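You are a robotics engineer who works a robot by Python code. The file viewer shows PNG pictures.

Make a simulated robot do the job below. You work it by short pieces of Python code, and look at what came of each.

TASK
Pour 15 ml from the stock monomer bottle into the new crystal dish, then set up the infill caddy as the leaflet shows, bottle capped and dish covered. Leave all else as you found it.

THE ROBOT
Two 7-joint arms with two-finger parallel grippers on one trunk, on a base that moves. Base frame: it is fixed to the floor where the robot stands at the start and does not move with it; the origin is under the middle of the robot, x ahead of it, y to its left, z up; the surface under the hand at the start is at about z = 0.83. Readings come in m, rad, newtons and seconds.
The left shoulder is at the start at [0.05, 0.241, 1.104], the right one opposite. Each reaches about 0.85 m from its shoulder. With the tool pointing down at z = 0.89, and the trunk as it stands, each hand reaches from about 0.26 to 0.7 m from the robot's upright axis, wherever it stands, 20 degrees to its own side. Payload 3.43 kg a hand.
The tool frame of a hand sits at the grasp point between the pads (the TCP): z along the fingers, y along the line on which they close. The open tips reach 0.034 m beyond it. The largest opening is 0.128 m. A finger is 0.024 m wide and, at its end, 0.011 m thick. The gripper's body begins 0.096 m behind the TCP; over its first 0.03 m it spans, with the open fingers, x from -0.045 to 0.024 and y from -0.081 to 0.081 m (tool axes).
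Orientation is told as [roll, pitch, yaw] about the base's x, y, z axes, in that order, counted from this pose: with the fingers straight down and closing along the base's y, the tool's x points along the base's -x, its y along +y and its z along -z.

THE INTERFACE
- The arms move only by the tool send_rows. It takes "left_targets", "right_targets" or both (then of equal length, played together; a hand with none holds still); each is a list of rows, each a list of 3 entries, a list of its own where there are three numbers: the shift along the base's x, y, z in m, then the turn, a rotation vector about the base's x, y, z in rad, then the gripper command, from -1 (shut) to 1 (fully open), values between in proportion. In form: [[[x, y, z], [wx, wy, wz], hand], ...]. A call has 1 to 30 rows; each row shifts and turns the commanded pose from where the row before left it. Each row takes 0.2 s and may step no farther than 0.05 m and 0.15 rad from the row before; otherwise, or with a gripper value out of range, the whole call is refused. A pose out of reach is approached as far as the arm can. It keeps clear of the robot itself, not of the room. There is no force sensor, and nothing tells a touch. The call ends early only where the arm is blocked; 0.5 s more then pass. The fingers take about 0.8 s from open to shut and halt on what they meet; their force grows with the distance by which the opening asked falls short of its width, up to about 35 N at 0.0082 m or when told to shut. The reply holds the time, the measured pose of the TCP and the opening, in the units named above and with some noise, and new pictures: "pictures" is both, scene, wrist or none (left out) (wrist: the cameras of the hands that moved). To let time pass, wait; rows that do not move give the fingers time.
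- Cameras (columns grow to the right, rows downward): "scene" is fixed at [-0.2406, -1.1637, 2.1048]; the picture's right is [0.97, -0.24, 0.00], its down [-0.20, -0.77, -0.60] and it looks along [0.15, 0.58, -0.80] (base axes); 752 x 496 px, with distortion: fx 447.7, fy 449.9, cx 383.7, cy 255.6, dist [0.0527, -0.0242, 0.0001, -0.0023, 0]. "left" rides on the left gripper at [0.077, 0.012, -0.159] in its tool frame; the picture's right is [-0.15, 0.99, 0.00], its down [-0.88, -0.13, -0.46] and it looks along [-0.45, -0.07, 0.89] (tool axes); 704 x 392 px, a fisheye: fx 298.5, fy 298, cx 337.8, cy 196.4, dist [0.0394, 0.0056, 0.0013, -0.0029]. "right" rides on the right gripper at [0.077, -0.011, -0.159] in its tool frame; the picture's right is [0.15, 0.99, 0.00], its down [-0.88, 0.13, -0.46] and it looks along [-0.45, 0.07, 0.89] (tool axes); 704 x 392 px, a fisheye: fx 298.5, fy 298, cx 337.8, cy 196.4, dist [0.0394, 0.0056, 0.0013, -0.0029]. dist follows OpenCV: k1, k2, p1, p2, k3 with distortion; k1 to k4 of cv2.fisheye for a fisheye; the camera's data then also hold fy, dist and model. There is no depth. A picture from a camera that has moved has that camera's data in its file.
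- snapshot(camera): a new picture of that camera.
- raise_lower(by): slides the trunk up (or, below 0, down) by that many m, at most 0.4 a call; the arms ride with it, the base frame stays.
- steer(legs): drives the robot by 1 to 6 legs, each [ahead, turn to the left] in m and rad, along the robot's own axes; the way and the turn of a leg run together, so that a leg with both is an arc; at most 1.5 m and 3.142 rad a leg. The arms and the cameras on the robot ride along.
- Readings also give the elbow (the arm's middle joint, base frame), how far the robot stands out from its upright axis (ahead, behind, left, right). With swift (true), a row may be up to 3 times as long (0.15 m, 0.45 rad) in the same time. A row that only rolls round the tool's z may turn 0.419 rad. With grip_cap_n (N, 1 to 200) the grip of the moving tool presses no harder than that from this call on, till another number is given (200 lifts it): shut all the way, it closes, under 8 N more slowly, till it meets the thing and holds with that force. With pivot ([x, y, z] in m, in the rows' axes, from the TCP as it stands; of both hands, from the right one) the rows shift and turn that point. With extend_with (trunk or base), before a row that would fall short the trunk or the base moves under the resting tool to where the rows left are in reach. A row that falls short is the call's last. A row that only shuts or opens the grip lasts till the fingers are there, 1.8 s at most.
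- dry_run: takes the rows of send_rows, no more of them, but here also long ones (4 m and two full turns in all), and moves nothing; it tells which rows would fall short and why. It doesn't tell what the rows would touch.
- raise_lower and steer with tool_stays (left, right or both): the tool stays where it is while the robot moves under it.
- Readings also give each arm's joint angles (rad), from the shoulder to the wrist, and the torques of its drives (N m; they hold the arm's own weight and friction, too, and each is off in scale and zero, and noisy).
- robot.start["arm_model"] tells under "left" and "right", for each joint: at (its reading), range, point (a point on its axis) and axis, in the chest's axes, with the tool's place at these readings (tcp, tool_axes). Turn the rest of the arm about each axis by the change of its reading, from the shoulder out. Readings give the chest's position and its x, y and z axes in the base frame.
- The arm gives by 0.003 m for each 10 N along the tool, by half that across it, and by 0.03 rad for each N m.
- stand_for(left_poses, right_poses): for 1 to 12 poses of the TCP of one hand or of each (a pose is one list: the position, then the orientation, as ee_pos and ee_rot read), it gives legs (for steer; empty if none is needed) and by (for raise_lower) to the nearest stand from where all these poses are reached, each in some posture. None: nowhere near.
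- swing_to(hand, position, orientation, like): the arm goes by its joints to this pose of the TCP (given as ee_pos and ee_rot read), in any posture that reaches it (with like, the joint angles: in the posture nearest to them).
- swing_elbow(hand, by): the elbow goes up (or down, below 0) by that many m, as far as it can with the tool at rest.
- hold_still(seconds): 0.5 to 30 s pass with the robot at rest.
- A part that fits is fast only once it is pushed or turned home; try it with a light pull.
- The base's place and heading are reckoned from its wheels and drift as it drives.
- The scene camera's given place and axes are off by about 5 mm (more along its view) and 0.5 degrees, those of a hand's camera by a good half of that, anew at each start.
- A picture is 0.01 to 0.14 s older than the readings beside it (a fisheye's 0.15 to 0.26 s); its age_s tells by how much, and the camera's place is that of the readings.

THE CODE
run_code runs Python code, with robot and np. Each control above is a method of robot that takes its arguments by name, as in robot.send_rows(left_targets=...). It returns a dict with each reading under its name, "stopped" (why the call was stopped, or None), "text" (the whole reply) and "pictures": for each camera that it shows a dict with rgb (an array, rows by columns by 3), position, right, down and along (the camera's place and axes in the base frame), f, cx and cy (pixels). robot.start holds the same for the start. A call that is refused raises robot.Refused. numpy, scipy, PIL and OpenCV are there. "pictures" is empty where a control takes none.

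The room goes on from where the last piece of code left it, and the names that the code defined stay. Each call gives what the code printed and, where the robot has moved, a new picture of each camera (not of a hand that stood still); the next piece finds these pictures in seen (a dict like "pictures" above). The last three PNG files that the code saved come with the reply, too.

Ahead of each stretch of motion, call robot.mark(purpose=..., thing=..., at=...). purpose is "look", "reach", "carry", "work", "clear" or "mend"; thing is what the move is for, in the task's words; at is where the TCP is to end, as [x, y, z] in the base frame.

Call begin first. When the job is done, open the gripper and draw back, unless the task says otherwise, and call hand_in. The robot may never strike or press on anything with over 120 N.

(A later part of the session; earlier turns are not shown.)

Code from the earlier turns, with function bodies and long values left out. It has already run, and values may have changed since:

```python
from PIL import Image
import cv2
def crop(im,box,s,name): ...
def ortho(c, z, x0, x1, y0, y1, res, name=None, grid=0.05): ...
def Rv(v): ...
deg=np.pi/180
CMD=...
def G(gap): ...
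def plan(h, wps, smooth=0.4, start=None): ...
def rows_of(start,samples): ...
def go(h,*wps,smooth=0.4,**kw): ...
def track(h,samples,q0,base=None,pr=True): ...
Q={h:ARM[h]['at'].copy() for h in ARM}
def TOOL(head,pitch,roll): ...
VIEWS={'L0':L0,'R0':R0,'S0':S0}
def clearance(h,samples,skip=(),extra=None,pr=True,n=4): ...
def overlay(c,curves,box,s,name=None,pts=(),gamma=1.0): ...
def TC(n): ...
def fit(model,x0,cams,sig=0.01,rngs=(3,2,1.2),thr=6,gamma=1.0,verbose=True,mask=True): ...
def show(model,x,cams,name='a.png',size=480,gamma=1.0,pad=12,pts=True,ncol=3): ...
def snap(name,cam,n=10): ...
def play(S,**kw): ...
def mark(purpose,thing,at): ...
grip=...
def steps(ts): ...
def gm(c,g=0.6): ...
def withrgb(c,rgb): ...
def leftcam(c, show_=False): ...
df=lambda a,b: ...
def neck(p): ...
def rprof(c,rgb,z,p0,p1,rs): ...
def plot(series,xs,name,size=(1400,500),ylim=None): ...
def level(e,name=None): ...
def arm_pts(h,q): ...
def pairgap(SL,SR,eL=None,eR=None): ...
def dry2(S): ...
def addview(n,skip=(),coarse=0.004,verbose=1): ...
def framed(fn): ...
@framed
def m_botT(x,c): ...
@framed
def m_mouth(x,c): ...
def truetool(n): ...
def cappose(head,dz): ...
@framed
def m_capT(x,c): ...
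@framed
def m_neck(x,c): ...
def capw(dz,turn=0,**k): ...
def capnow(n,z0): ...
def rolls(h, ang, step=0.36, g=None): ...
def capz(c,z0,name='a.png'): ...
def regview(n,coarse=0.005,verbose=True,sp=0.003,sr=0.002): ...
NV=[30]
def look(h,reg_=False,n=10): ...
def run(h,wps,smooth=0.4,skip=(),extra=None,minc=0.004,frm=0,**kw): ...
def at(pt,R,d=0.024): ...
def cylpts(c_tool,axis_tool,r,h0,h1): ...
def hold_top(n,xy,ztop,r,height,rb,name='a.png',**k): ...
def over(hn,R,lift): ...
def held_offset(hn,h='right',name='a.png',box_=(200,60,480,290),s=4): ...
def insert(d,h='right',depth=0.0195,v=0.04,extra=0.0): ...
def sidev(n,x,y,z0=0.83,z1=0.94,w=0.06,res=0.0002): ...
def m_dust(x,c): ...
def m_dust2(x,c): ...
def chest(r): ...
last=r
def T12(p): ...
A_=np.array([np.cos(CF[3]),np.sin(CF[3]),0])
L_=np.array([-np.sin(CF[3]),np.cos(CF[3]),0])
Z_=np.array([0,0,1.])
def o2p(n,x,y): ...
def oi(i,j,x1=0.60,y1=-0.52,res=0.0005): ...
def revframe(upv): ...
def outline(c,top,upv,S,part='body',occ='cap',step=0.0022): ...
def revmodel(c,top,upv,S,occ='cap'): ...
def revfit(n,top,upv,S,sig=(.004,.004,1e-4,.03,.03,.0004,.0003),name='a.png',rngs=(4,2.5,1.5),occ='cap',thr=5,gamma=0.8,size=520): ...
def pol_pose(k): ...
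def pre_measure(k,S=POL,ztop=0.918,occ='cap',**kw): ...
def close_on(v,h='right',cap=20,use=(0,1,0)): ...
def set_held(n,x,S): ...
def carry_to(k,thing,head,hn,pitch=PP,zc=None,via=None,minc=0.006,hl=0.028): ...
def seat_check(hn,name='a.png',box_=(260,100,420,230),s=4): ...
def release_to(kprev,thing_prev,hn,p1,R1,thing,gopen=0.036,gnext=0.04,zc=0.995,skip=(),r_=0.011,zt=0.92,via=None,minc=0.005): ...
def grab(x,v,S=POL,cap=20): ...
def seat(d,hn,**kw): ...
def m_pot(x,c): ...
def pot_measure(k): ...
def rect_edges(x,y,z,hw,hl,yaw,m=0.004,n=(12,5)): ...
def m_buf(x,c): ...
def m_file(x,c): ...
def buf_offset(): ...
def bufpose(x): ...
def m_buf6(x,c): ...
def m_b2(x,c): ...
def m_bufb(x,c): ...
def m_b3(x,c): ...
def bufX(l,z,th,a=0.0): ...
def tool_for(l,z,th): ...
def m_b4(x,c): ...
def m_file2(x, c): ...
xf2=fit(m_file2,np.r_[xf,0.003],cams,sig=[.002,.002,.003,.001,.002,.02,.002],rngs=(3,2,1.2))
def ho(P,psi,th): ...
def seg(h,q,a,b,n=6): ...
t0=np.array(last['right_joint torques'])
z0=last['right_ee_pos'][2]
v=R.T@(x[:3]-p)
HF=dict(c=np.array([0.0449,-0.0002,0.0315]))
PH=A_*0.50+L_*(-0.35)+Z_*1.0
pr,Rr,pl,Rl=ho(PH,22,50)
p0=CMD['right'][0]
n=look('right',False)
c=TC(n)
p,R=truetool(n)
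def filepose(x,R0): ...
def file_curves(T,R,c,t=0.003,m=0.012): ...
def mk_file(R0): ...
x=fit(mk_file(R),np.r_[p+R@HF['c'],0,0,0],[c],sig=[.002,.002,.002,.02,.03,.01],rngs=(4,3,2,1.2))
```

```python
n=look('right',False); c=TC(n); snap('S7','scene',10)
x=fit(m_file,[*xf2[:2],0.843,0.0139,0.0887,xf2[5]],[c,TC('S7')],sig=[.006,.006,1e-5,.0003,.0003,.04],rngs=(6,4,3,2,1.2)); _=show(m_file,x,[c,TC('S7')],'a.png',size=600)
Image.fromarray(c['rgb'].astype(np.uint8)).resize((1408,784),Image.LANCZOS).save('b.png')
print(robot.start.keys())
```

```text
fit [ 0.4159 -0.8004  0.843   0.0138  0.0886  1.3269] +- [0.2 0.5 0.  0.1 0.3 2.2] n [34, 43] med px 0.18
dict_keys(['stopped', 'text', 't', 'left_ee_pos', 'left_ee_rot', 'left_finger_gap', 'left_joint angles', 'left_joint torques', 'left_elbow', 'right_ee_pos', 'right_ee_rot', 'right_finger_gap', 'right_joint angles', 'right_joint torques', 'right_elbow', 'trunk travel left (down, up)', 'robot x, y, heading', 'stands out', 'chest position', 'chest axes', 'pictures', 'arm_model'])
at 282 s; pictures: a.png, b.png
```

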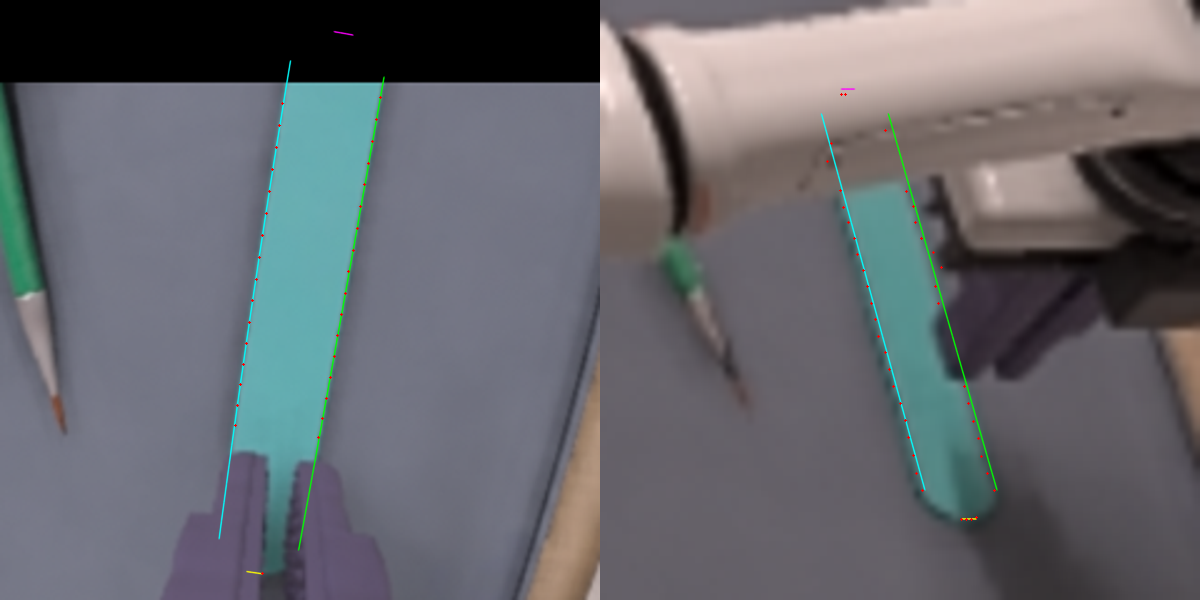

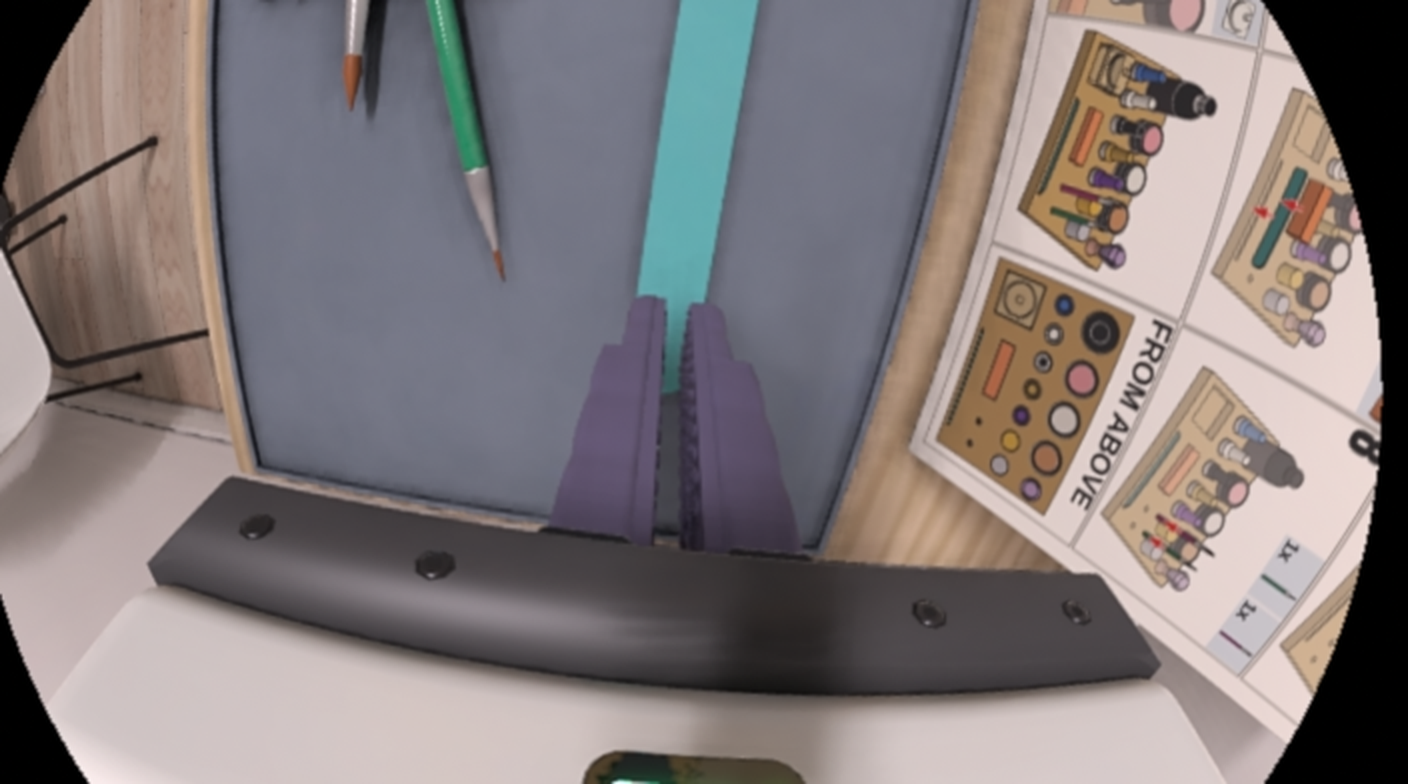

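```python
xf3=x.copy(); EF=np.array([np.cos(x[5]),np.sin(x[5]),0]); GR=-0.025
Rf=TOOL(np.degrees(x[5]),0,180); pf=np.r_[x[:2],0]+GR*EF+[-0.0005,0.0012,0.8712]
mark('mend','file',pf)
p0=CMD['right'][0]
go('right',dict(p=np.r_[pf[:2],0.905],R=Rf,g=G(0.044),T=0.6),dict(p=pf+[0,0,0.008],v=0.07),smooth=0.3); e0=last['right_ee_pos'][2]-CMD['right'][0][2]; t0=np.array(last['right_joint torques']); print(t0)
go('right',dict(p=pf,v=0.025),smooth=0.2)
print('z err before/after',e0,last['right_ee_pos'][2]-CMD['right'][0][2],'torque',(np.array(last['right_joint torques'])-t0).round(1))
n=look('right',False); c=TC(n); p,R=truetool(n)
x=fit(m_file,[*x[:2],0.842,0.0139,0.0887,x[5]],[c],sig=[.004,.004,0.002,.00005,.0001,.02],rngs=(3,2,1.2)); v=R.T@(x[:3]-p); print('centre in tool',(v*1000).round(1),p[2]); crop(c,(260,120,420,240),6,'a.png')
```

```text
right t 283.8 pos [ 0.4109 -0.824   0.8775] err [ 1.5637 -0.5078 -1.7   ] roterr [ 0.0017 -0.0014  0.0047] gap 0.0442 q [ 1.68  1.08 -1.69  1.24 -1.51  1.56 -1.37] elb [ 0.11 -0.79  1.11]
[ 8.89 -1.16  4.43 -0.14  0.06 -0.07  0.  ]
right t 284.6 pos [ 0.4101 -0.824   0.8717] err [ 0.7637 -0.5078  0.5   ] roterr [ 0.0017 -0.0015  0.0027] gap 0.0442 q [ 1.67  1.08 -1.7   1.24 -1.51  1.55 -1.37] elb [ 0.11 -0.79  1.12]
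z err before/after -0.0017000000000000348 0.000500000000000056 torque [-1.7 -1.  -0.5 -0.   0.1 -0.1  0.1]
fit [ 0.4146 -0.8007  0.8413  0.0139  0.0887  1.3285] +- [0.1 0.7 0.9 0.  0.1 1.2] n [52] med px 0.10
centre in tool [22.5  0.5 29.6] 0.8709416155549081
at 285 s; pictures: scene, right, a.png
```

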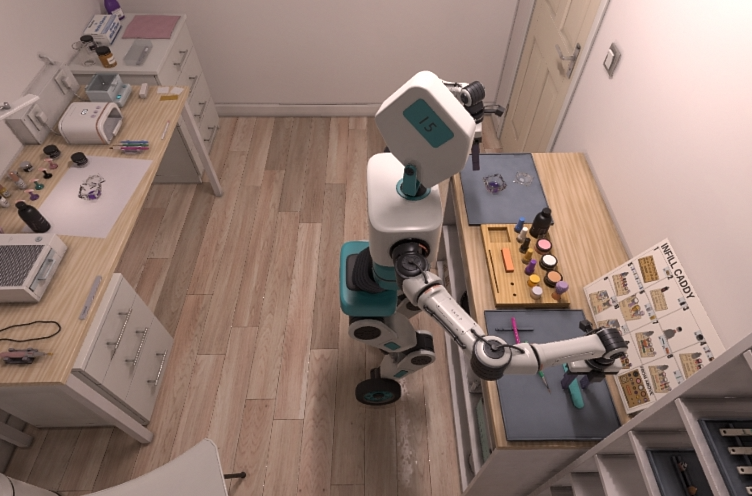

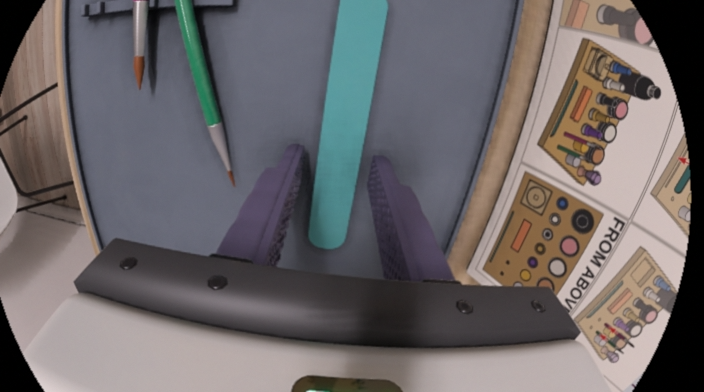

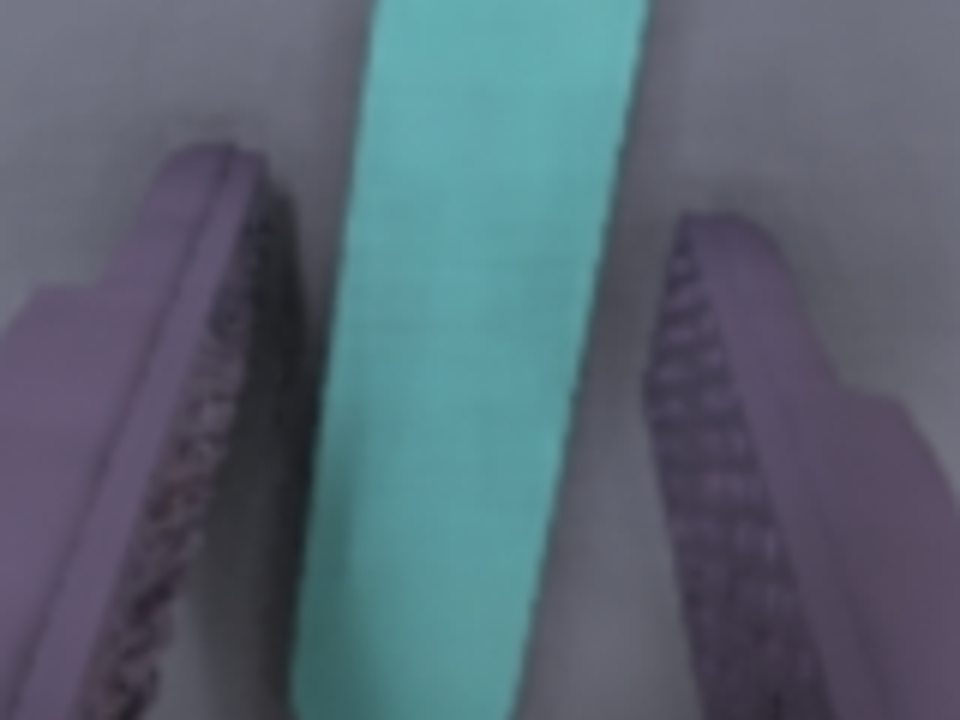

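```python
p0=CMD['right'][0]; sh=R@[v[0],v[1],0]; sh[2]=0
go('right',dict(p=p0+[0,0,0.005],v=0.04),dict(p=p0+sh+[0,0,0.005],v=0.06),dict(p=p0+sh+[0,0,0.0005],v=0.03),smooth=0.2)
grip('right',-1,grip_cap_n=6)
def file_in(h='right',name='a.png',x0=None,sig=(.003,.002,.002,.02,.03,.01)):
    n=look(h,False); c=TC(n); p,R=truetool(n)
    x=fit(mk_file(R),np.r_[p+R@(HF['c'] if x0 is None else x0),0,0,0],[c],sig=sig,rngs=(4,3,2,1.2)); print('file centre in tool',(R.T@(x[:3]-p)*1000).round(1),'rot',x[3:].round(3),'gap',last[h+'_finger_gap']); show(mk_file(R),x,[c],name,size=600); return R.T@(x[:3]-p),x
HF['c']=np.array([0,0,0.0315]); v,x=file_in()
```

```text
right t 285.9 pos [ 0.4154 -0.8025  0.872 ] err [ 0.2374 -0.7766  0.3   ] roterr [-0.0002 -0.001   0.0047] gap 0.0442 q [ 1.66  1.06 -1.69  1.3  -1.52  1.55 -1.31] elb [ 0.12 -0.79  1.11]
right t 288.4 pos [ 0.4152 -0.8017  0.8713] err [ 0.0374  0.0234 -0.4   ] roterr [-0.0002 -0.001   0.0047] gap 0.0273 q [ 1.66  1.06 -1.69  1.3  -1.52  1.55 -1.31] elb [ 0.12 -0.79  1.11]
fit [ 0.4139 -0.8009  0.8415 -0.0007 -0.0096 -0.0033] +- [ 0.1  0.2  0.8 20.  13.7  1.3] n [47] med px 0.11
file centre in tool [ 0.9 -0.3 29.7] rot [-0.001 -0.01  -0.003] gap 0.0273
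at 288 s; pictures: scene, right, a.png
```

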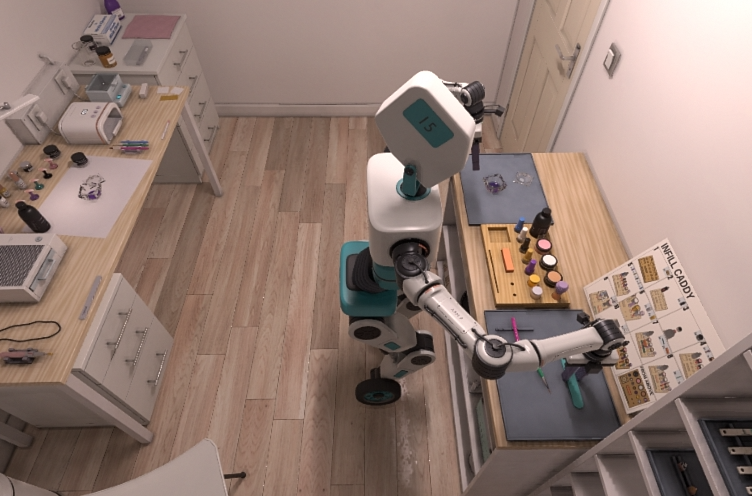

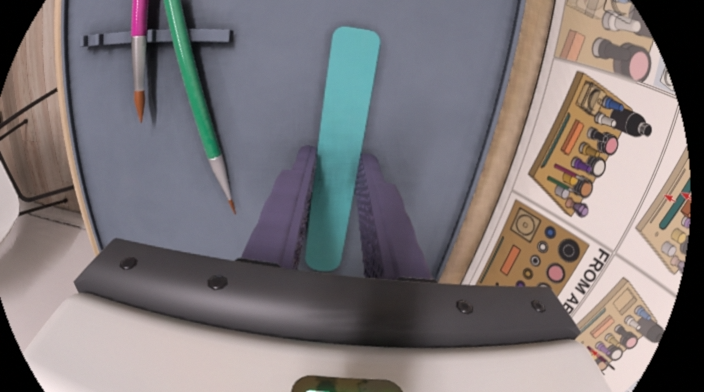

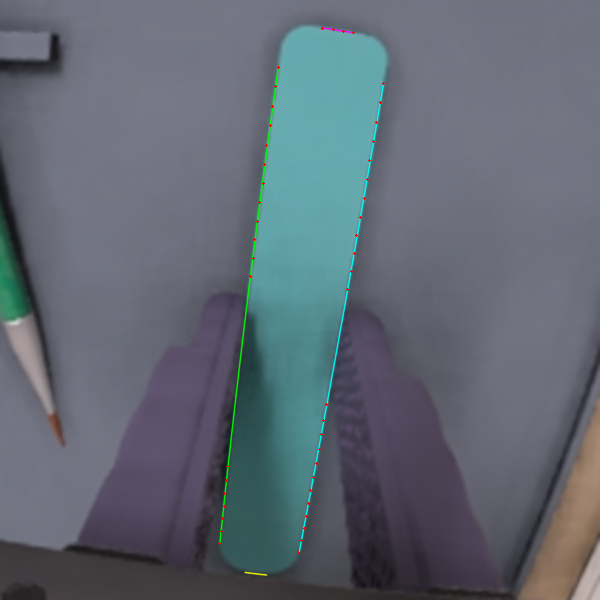

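```python
vF0=v.copy(); nF0='R%d'%NV[0]; p0=CMD['right'][0]
mark('carry','file',pr)
go('right',dict(p=p0+[0,0,0.02],v=0.05),smooth=0.3)
v,x=file_in(x0=vF0); nF1='R%d'%NV[0]
a_=VIEWS[nF0]['rgb'];b_=VIEWS[nF1]['rgb']; Image.fromarray(np.hstack([cv2.resize(im[10:290,280:400].astype(np.uint8),None,fx=3,fy=3,interpolation=cv2.INTER_CUBIC) for im in (a_,b_,np.clip(128+2*(b_.astype(float)-a_),0,255))])).save('b.png')
```

```text
right t 289.8 pos [ 0.4144 -0.801   0.8919] err [-0.7626  0.7234  0.2   ] roterr [-0.0002 -0.001   0.0047] gap 0.0273 q [ 1.7   1.06 -1.67  1.3  -1.52  1.6  -1.31] elb [ 0.12 -0.79  1.12]
fit [ 0.413  -0.7996  0.8625 -0.0006  0.0008 -0.0039] +- [ 0.1  0.2  0.8 20.  13.7  1.4] n [47] med px 0.14
file centre in tool [ 0.8 -0.2 28.9] rot [-0.001  0.001 -0.004] gap 0.0273
at 290 s; pictures: scene, right, a.png, b.png
```

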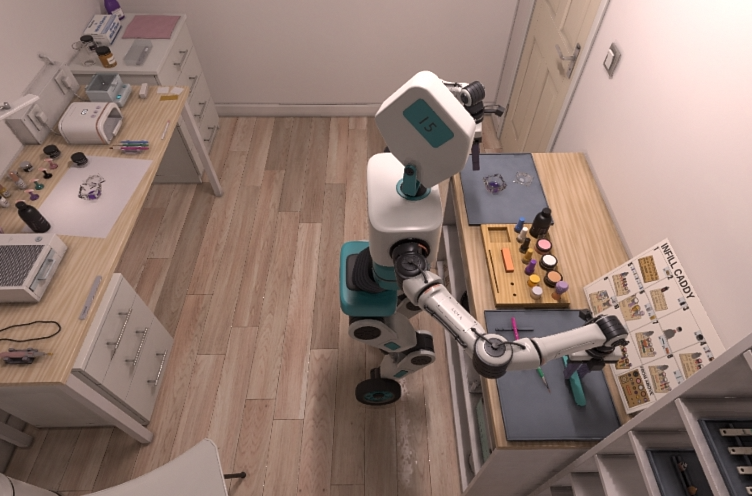

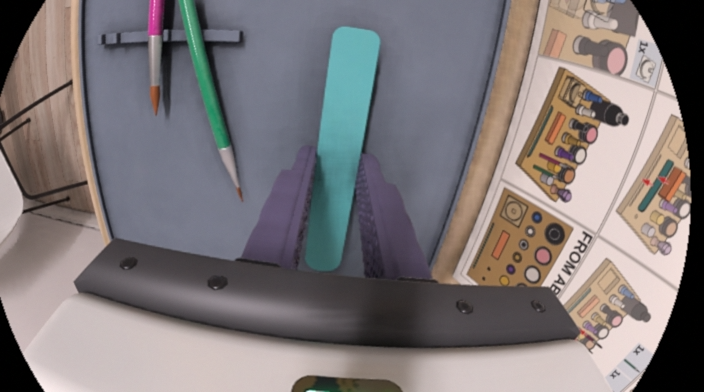

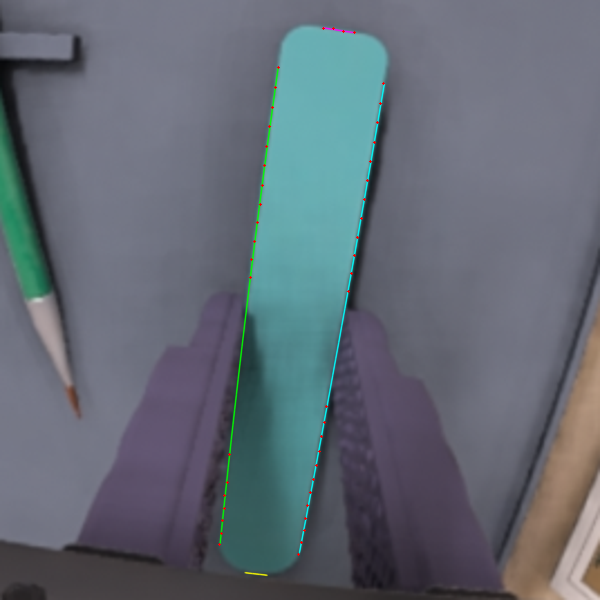

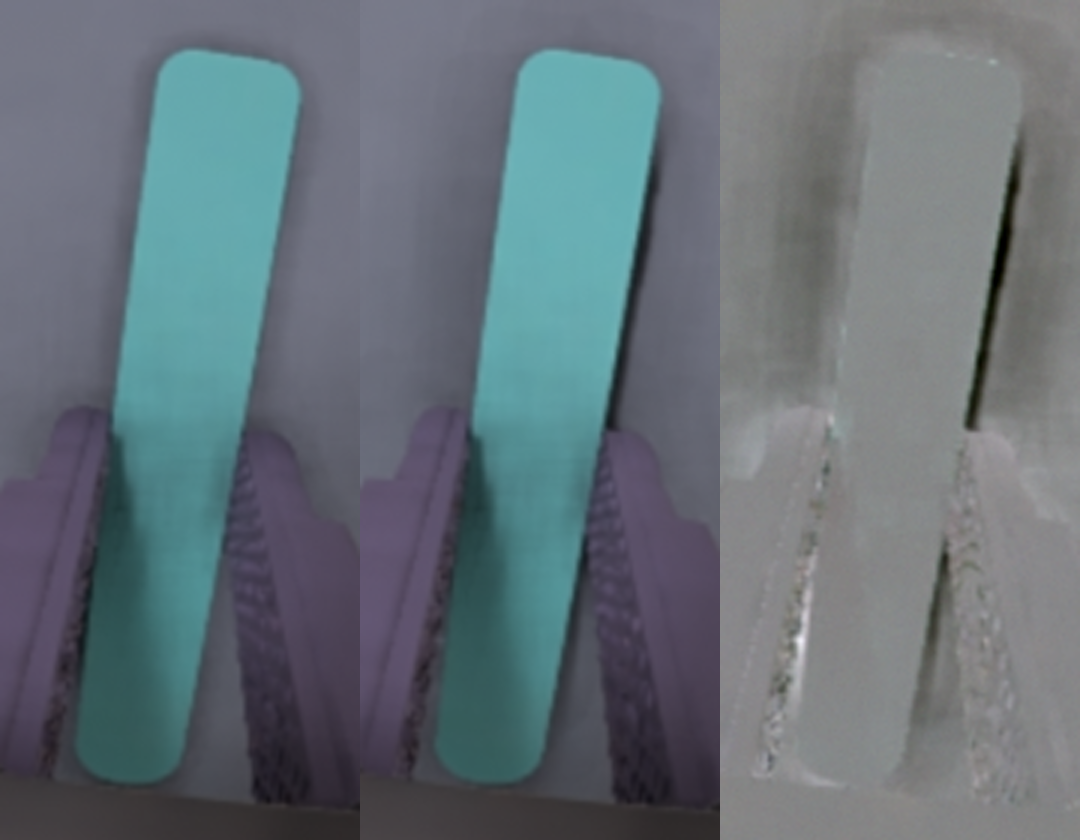

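```python
HF['c']=np.array([0.0008,-0.0002,0.0305]); LE=-0.037
def ho(P,psi,th):
    Rr=Rv(np.array([np.cos(psi*deg),np.sin(psi*deg),0])*th*deg)@TOOL(psi,0,180); e=Rr[:,0]
    Rl=Rv(e*(th-90)*deg)@TOOL(psi,0,180)
    return P-Rr@HF['c'],Rr,P+LE*e-(0.0139-0.009+0.034)*Rl[:,2],Rl
PH=A_*0.51+L_*(-0.35)+Z_*0.995
pr,Rr,pl,Rl=ho(PH,20,48)
p0=CMD['right'][0]; fpts=np.array([HF['c']+[a,b,0] for a in np.linspace(-.089,.089,13) for b in(-.014,.014)])
SR=plan('right',[dict(p=p0+[0,0.01,0.09],v=0.13),dict(p=pr,R=Rr,v=0.14,w=0.42)],0.6)
plp=pl-0.03*Rl[:,2]
SL=plan('left',[dict(p=plp-0.06*Rl[:,2],R=Rl,g=G(0.03),T=3.0),dict(p=plp,T=1.2)],0.6)
print(len(SR),len(SL)); n_=max(len(SR),len(SL)); SR+= [SR[-1]]*(n_-len(SR)); SL+=[SL[-1]]*(n_-len(SL))
clearance('right',[[a,b,G(0.027)] for a,b,_ in SR],extra=fpts); clearance('left',SL); track('right',SR,Q['right']); ql,_,_=track('left',SL,Q['left'])
print(pairgap(SL,[[a,b,G(0.027)] for a,b,_ in SR],eR=fpts))
print(robot.dry_run(left_targets=rows_of(CMD['left'],SL),right_targets=rows_of(CMD['right'],SR))['text'])
```

```text
22 24
right clear: desk 0.029@0, dust 0.044@12, purple 0.063@21, shelf1 0.075@0
left clear: purple 0.107@23, gold 0.121@23, ysmall 0.132@23, purplelo 0.140@23
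right err 0.0000 margin 0.16 minelbz 1.12 q [ 1.85  0.74 -1.78  1.33 -0.53  1.57  0.03] elbow [ 0.19 -0.74  1.16]
left err 0.0000 margin 0.12 minelbz 1.15 q [ 1.96  0.37 -1.51  2.06  1.46 -1.03 -0.74] elbow [0.39 0.01 1.21]
hand-hand 0.014@23 arm 0.190@23
0.013517766087634378
every row is in reach
at 290 s; pictures: scene
```

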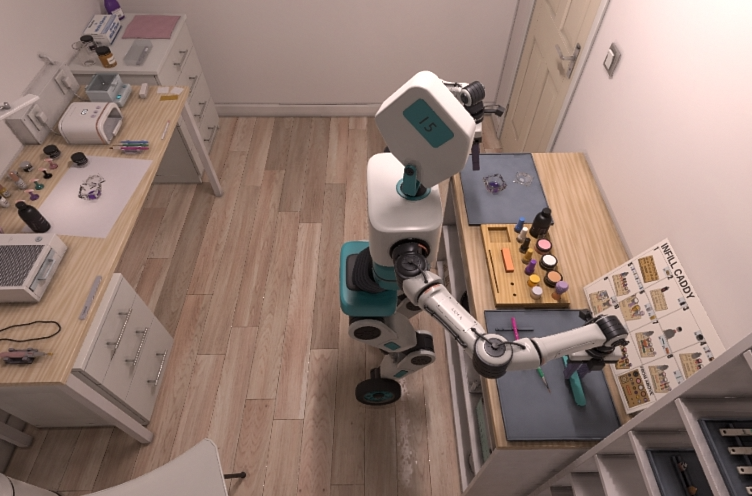

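```python
mark('carry','file',pr)
play({'left':SL,'right':SR})
v,x=file_in(x0=vF0,name='a.png'); nr='R%d'%NV[0]; regview(nr); nl=look('left',True)
pr_,Rr_=truetool(nr); Tf=pr_+Rr_@HF['c']
Image.fromarray(np.hstack([overlay(TC(n_),file_curves(Tf,Rr_,TC(n_),m=0),(230,0,450,300),3.2) for n_ in (nr,nl)])).save('b.png')
```

```text
left t 295.1 pos [ 0.3618 -0.4302  1.0465] err [-1.0013 -0.7033  0.2973] roterr [-0.0032  0.0031 -0.0015] gap 0.031 q [ 1.9   0.37 -1.46  2.06  1.44 -1.08 -0.74] elb [0.4 0.  1.2]
right t 295.1 pos [ 0.42   -0.4825  1.0146] err [-0.3844 -0.6369 -0.6599] roterr [ 0.0019 -0.0046  0.0045] gap 0.0273 q [ 1.69  0.75 -1.53  1.34 -0.68  1.63  0.12] elb [ 0.19 -0.74  1.13]
fit [ 0.4126 -0.4621  0.9966 -0.0012 -0.008  -0.0028] +- [ 0.3  0.7  0.7 20.1 15.6  1.4] n [48] med px 0.20
file centre in tool [ 0.9 -0.4 28.1] rot [-0.001 -0.008 -0.003] gap 0.0273
R91 reg 28 [-1.8  2.6 -1.2 -0.5  0.6  0.8] med px 0.15
L92 reg 36 [-0.6  0.   2.  -0.2 -0.1  1.2] med px 0.15
at 295 s; pictures: scene, right, left, a.png, b.png
```

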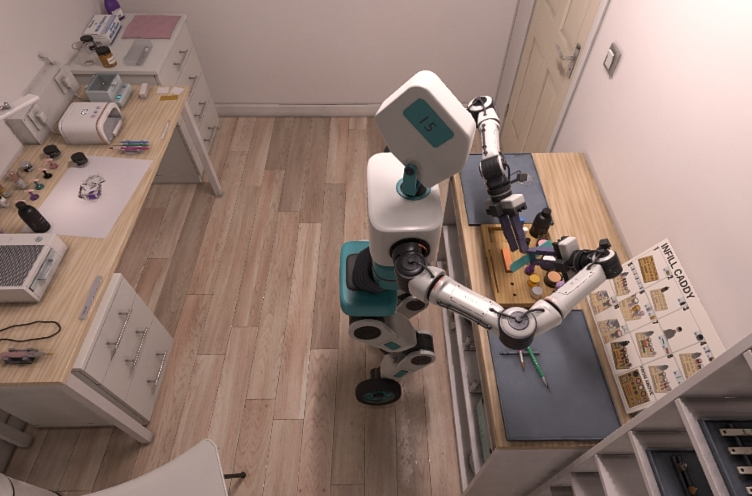

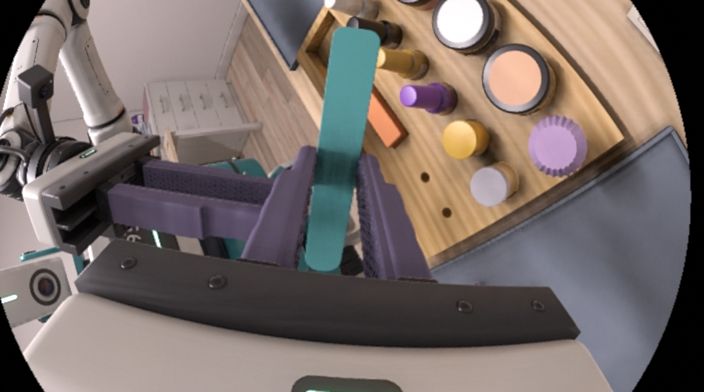

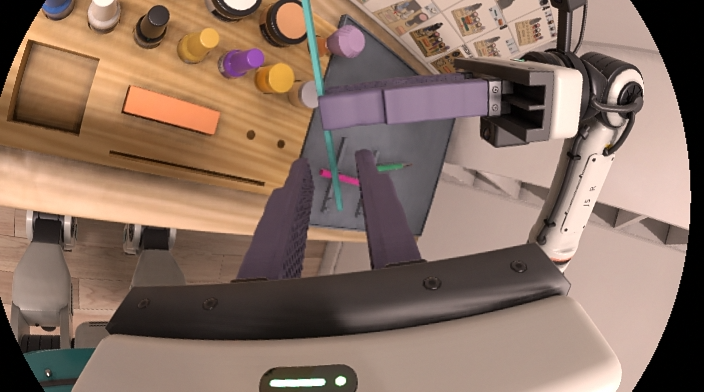

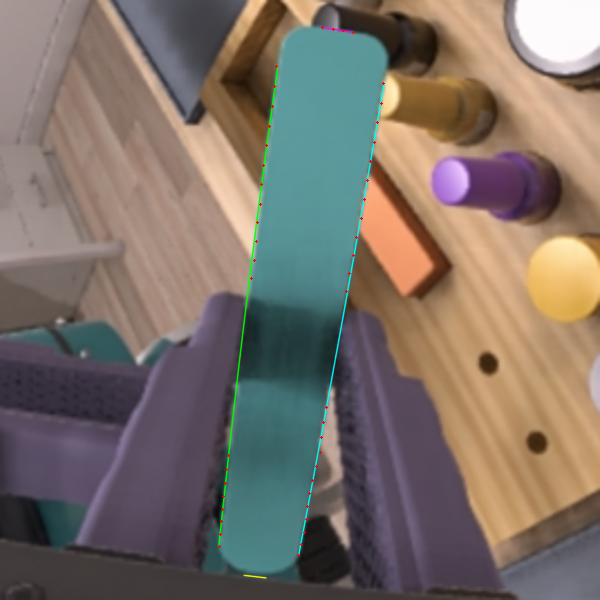

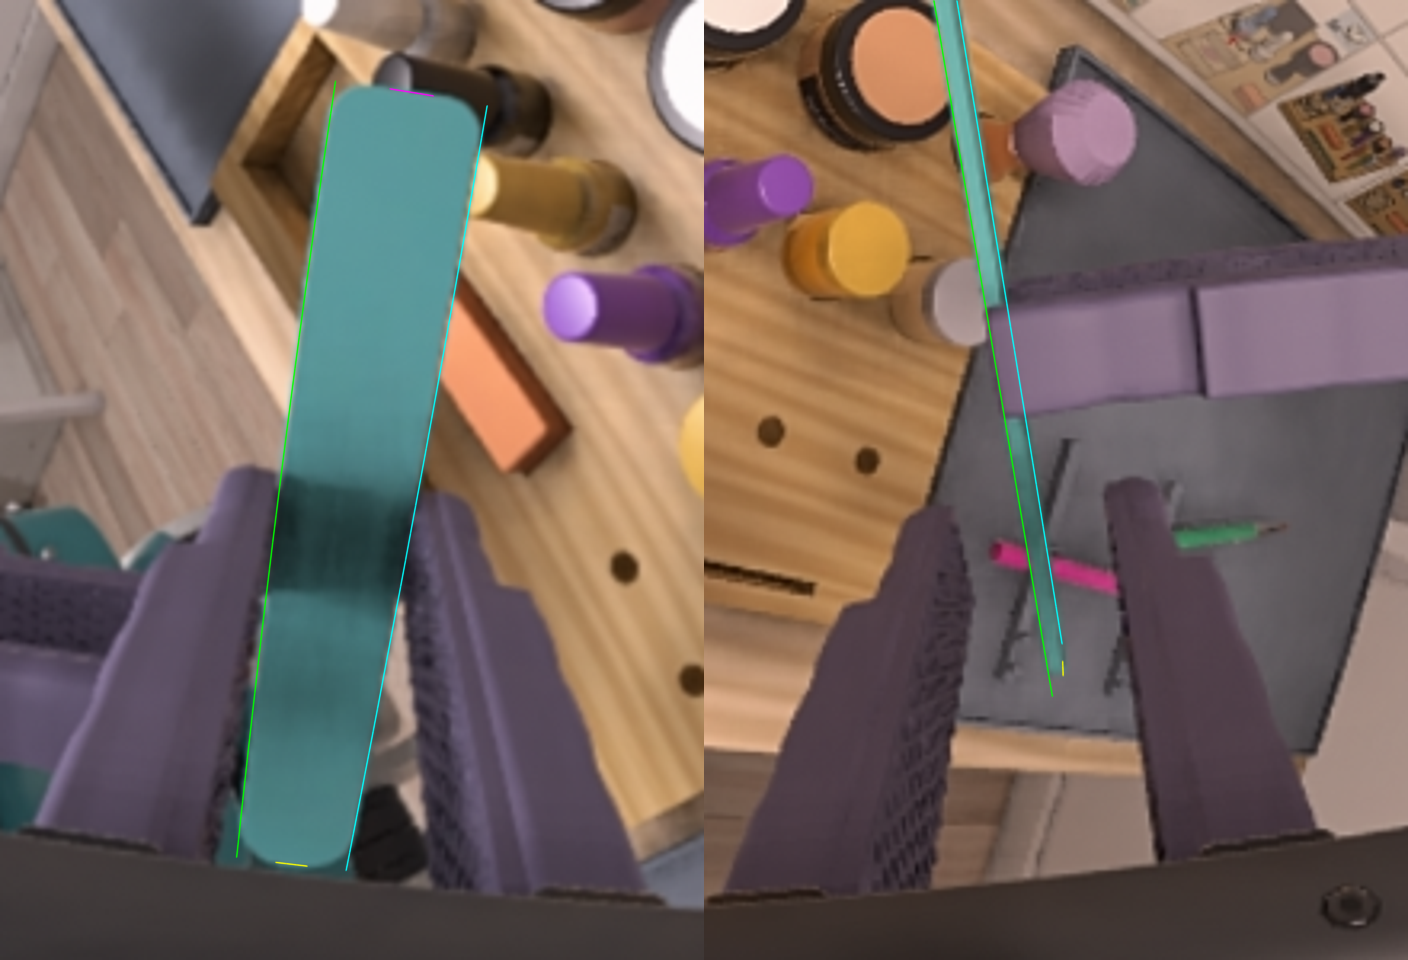

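```python
def ho_meas():
    nr=look('right',True); nl=look('left',True); pr_,Rr_=truetool(nr); pl_,Rl_=truetool(nl); cams=[TC(nr),TC(nl)]
    x=fit(mk_file(Rr_),np.r_[pr_+Rr_@HF['c'],0,0,0],cams,sig=[.002,.002,.002,.005,.02,.01],rngs=(3,2,1.2)); T,Rf_=filepose(x,Rr_)
    cl=Rl_.T@(T-pl_); M=Rl_.T@Rf_; mid=cl+M[:,0]*(-cl[0]/M[0,0])
    print('file centre in left tool',(cl*1000).round(1),'at pads',(mid*1000).round(1),'e',M[:,0].round(4),'w',M[:,1].round(4),'in right',(Rr_.T@(T-pr_)*1000).round(1)); show(mk_file(Rr_),x,cams,'a.png',size=600)
    return cl,M,mid,Rl_
cl,M,mid,Rl_=ho_meas()
```

```text
R93 reg 26 [-1.7  2.6 -1.2 -0.5  0.5  1.4] med px 0.10
L94 reg 39 [-0.8  0.1  1.6  0.1 -0.2  0.3] med px 0.16
fit [ 0.4105 -0.458   0.9936 -0.026  -0.0009 -0.0041] +- [0.2 0.1 0.1 6.6 1.5 1.7] n [47, 47] med px 0.30
file centre in left tool [37.7 -1.9 68. ] at pads [ 0.  -2.  68.6] e [ 0.9999  0.0016 -0.0164] w [0.0163 0.0251 0.9996] in right [ 1.  -0.2 30.4]
at 295 s; pictures: a.png
```

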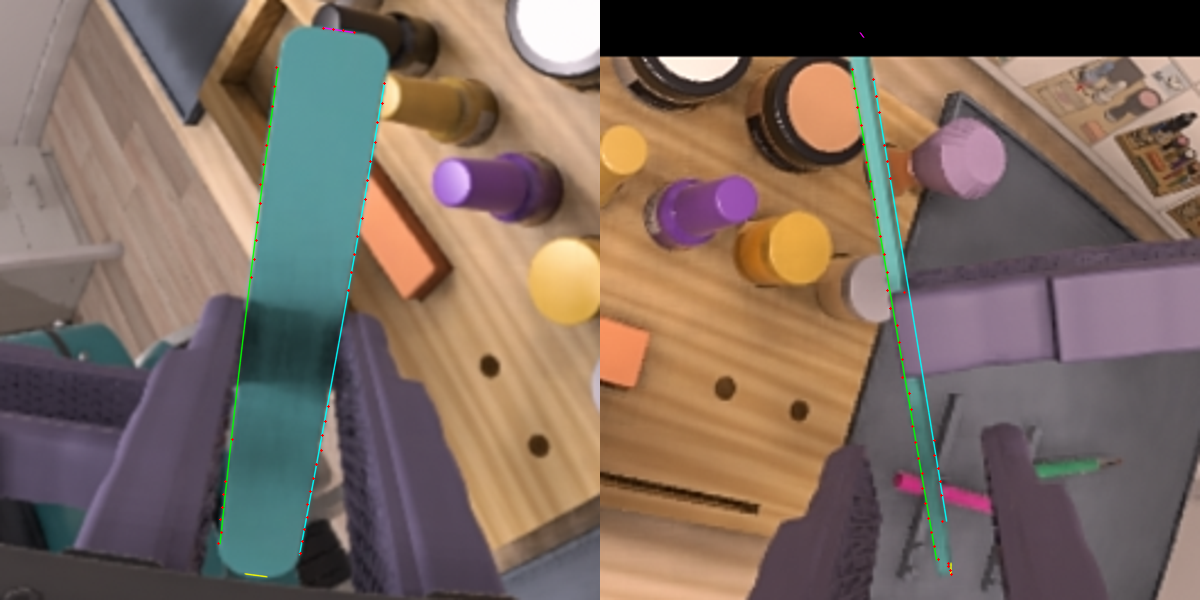

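```python
p0,R0,g=CMD['left']; Rn=R0@Rv([0,0.012,0]); pn=p0+Rl_@[0,mid[1],mid[2]-0.0389]
mark('reach','file',pn)
go('left',dict(p=pn,R=Rn,g=G(0.022),v=0.06),smooth=0.3)
cl,M,mid,Rl_=ho_meas()
```

```text
left t 296.3 pos [ 0.3686 -0.4471  1.0229] err [-0.3694 -0.1943  0.0588] roterr [-0.0063  0.0029 -0.0025] gap 0.0227 q [ 1.86  0.31 -1.51  2.03  1.34 -1.05 -0.71] elb [ 0.4  -0.01  1.19]
R95 reg 28 [-1.9  2.7 -1.5 -0.6  0.7  0.4] med px 0.13
L96 reg 34 [-0.1  0.8  0.  -0.1 -0.   1.1] med px 0.12
fit [ 0.4103 -0.4577  0.9929  0.0291  0.0013 -0.006 ] +- [0.2 0.1 0.1 5.1 1.6 1.8] n [42, 52] med px 0.28
file centre in left tool [36.9 -0.3 39.6] at pads [ 0.  -0.5 39.8] e [ 1.      0.0044 -0.0056] w [ 0.0057 -0.0348  0.9994] in right [ 1.1 -0.1 30.9]
at 296 s; pictures: scene, left, a.png
```

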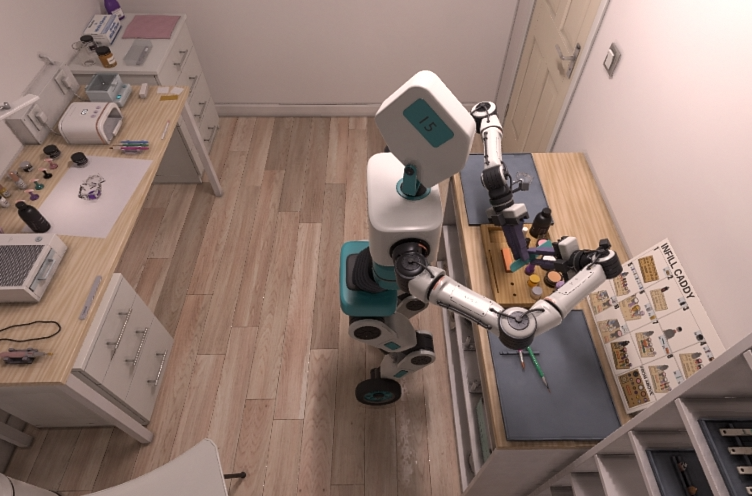

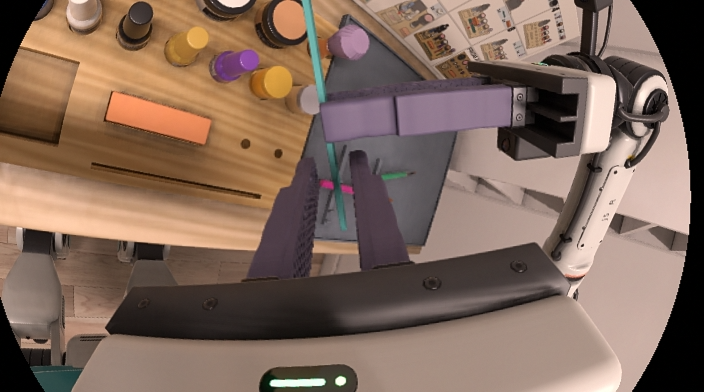

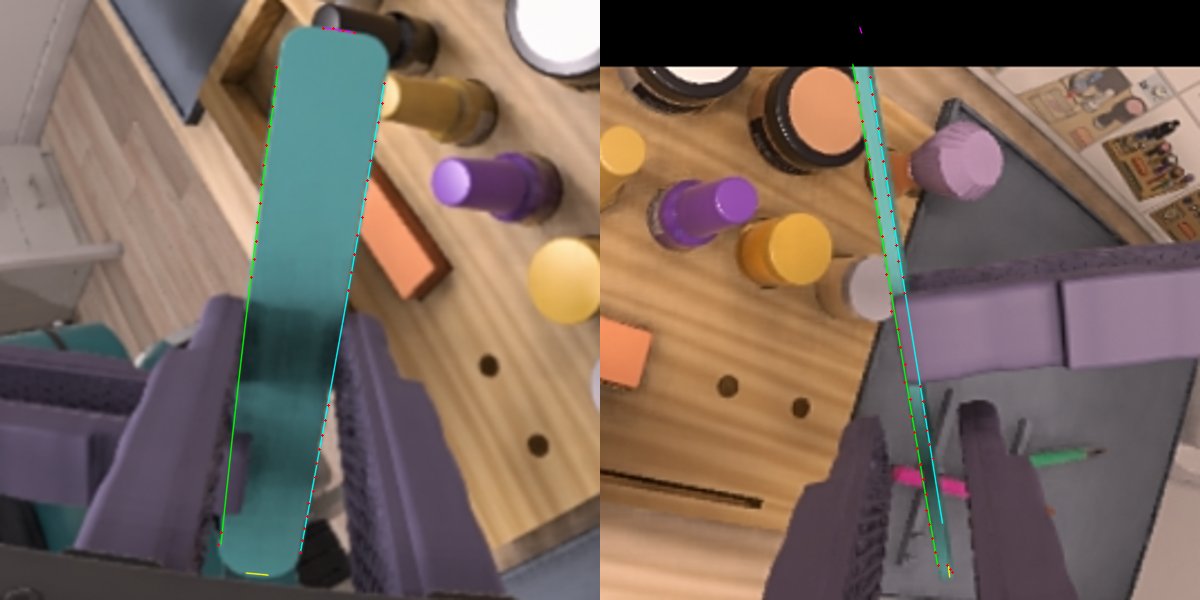

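```python
p0,R0,g=CMD['left']; pn=p0+Rl_@[0,mid[1],0.0018]
play({'left':[[pn,R0,g],[pn,R0,-1]]},grip_cap_n=15)
cl,M,mid,Rl_=ho_meas(); nA='R%d'%(NV[0]-1); nAl='L%d'%NV[0]
if last['left_finger_gap']>0.006 or last['left_finger_gap']<0.0005: raise RuntimeError('check the pinch')
mark('clear','file',CMD['right'][0])
grip('right',G(0.042))
cl,M,mid,Rl_=ho_meas()
```

```text
left t 298.5 pos [ 0.3681 -0.4493  1.0208] err [-1.1727 -1.5924 -0.3867] roterr [-0.005   0.0023 -0.0015] gap 0.0031 q [ 1.86  0.31 -1.51  2.03  1.34 -1.05 -0.7 ] elb [ 0.4  -0.01  1.19]
R97 reg 28 [-1.6  1.4 -1.8 -0.2  0.4  0.5] med px 0.07
L98 reg 36 [-0.2  1.7 -0.7 -0.6  0.1 -0. ] med px 0.17
fit [ 0.4101 -0.4577  0.9925  0.0292 -0.0001 -0.0079] +- [0.2 0.1 0.1 6.  3.  1.9] n [45, 33] med px 0.29
file centre in left tool [37.2 -0.3 36.6] at pads [ 0.  -0.4 36.7] e [ 1.      0.0033 -0.0035] w [ 0.0036 -0.035   0.9994] in right [ 1.  -0.2 30.9]
right t 299.3 pos [ 0.4198 -0.4824  1.0142] err [-0.5844 -0.5369 -1.0599] roterr [0.0033 0.0033 0.0005] gap 0.0424 q [ 1.69  0.75 -1.53  1.34 -0.67  1.64  0.13] elb [ 0.2  -0.74  1.13]
R99 reg 33 [-2.6  2.9 -1.1 -0.3  0.2  1.8] med px 0.18
L100 reg 34 [-0.4  1.  -0.1 -0.1  0.   1.6] med px 0.10
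fit [ 0.4101 -0.4576  0.9931 -0.0299 -0.0012 -0.0153] +- [0.2 0.1 0.1 5.6 2.8 1.8] n [57, 28] med px 0.24
file centre in left tool [37.3  0.6 35.8] at pads [ 0.   0.6 35.9] e [ 1.     -0.001  -0.0017] w [0.0017 0.0209 0.9998] in right [ 1.2 -0.3 30.7]
at 299 s; pictures: scene, right, left, a.png
```

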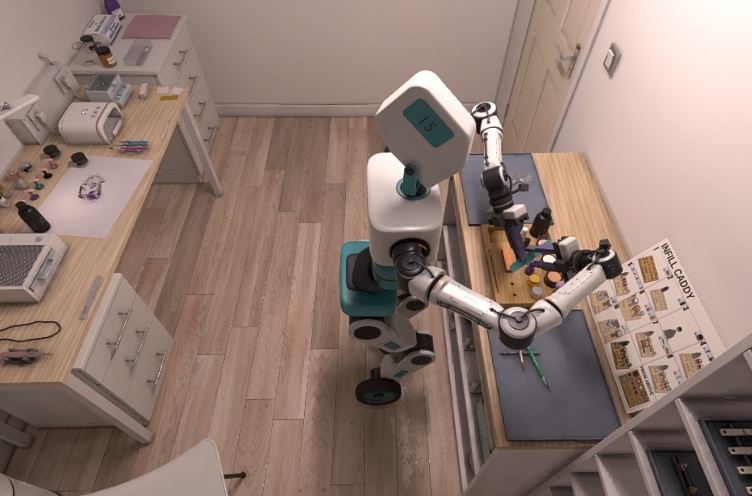

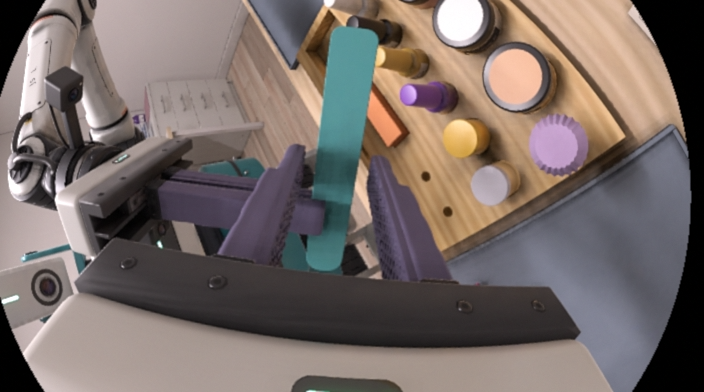

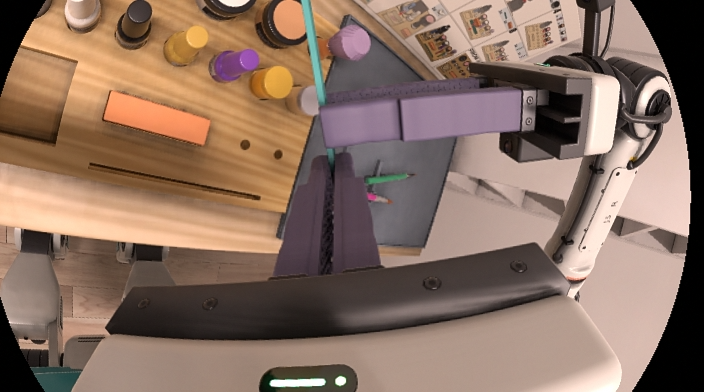

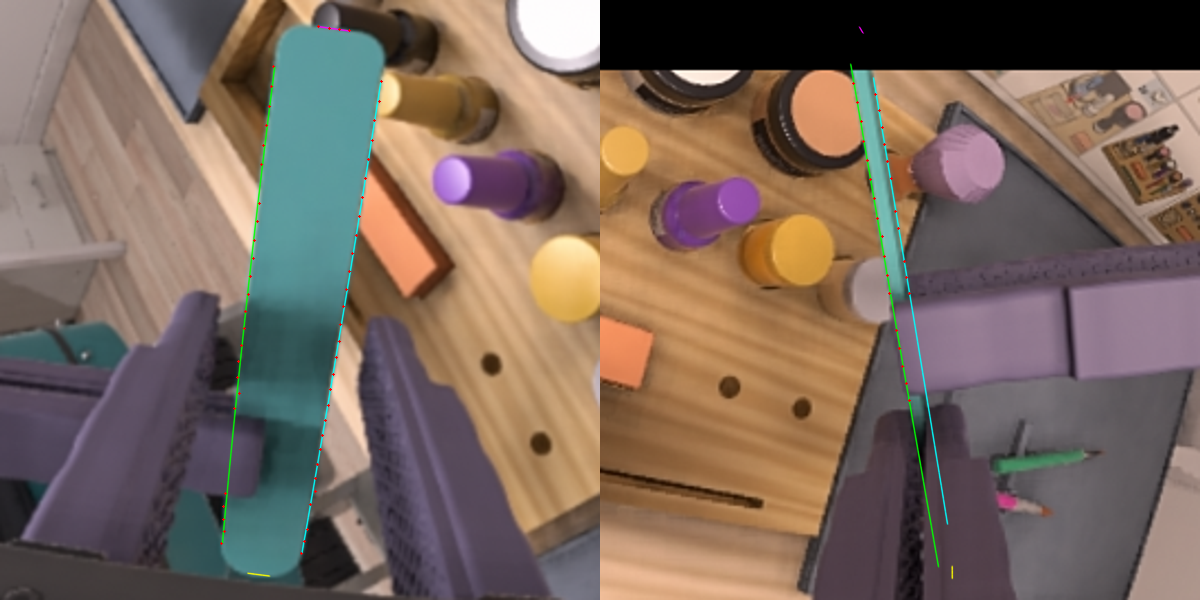

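```python
HL=dict(c=np.array([0.0373,0.0,0.0362]),e=np.array([1,0,-0.002]))
print([n_ for n_ in VIEWS if n_[0]=='R' and int(n_[1:])>=78])
vs=['R43','R44','R46','R50','R62','R70']
ims=[ortho(TC(n_),0.848,0.26,0.38,-0.85,-0.55,0.0004,grid=0.02) for n_ in vs]
Image.fromarray(np.vstack([np.hstack(ims[i:i+2]) for i in (0,2,4)])).save('a.png')
```

```text
['R79', 'R81', 'R83', 'R84', 'R85', 'R86', 'R87', 'R88', 'R89', 'R90', 'R91', 'R93', 'R95', 'R97', 'R99']
at 299 s; pictures: a.png
```

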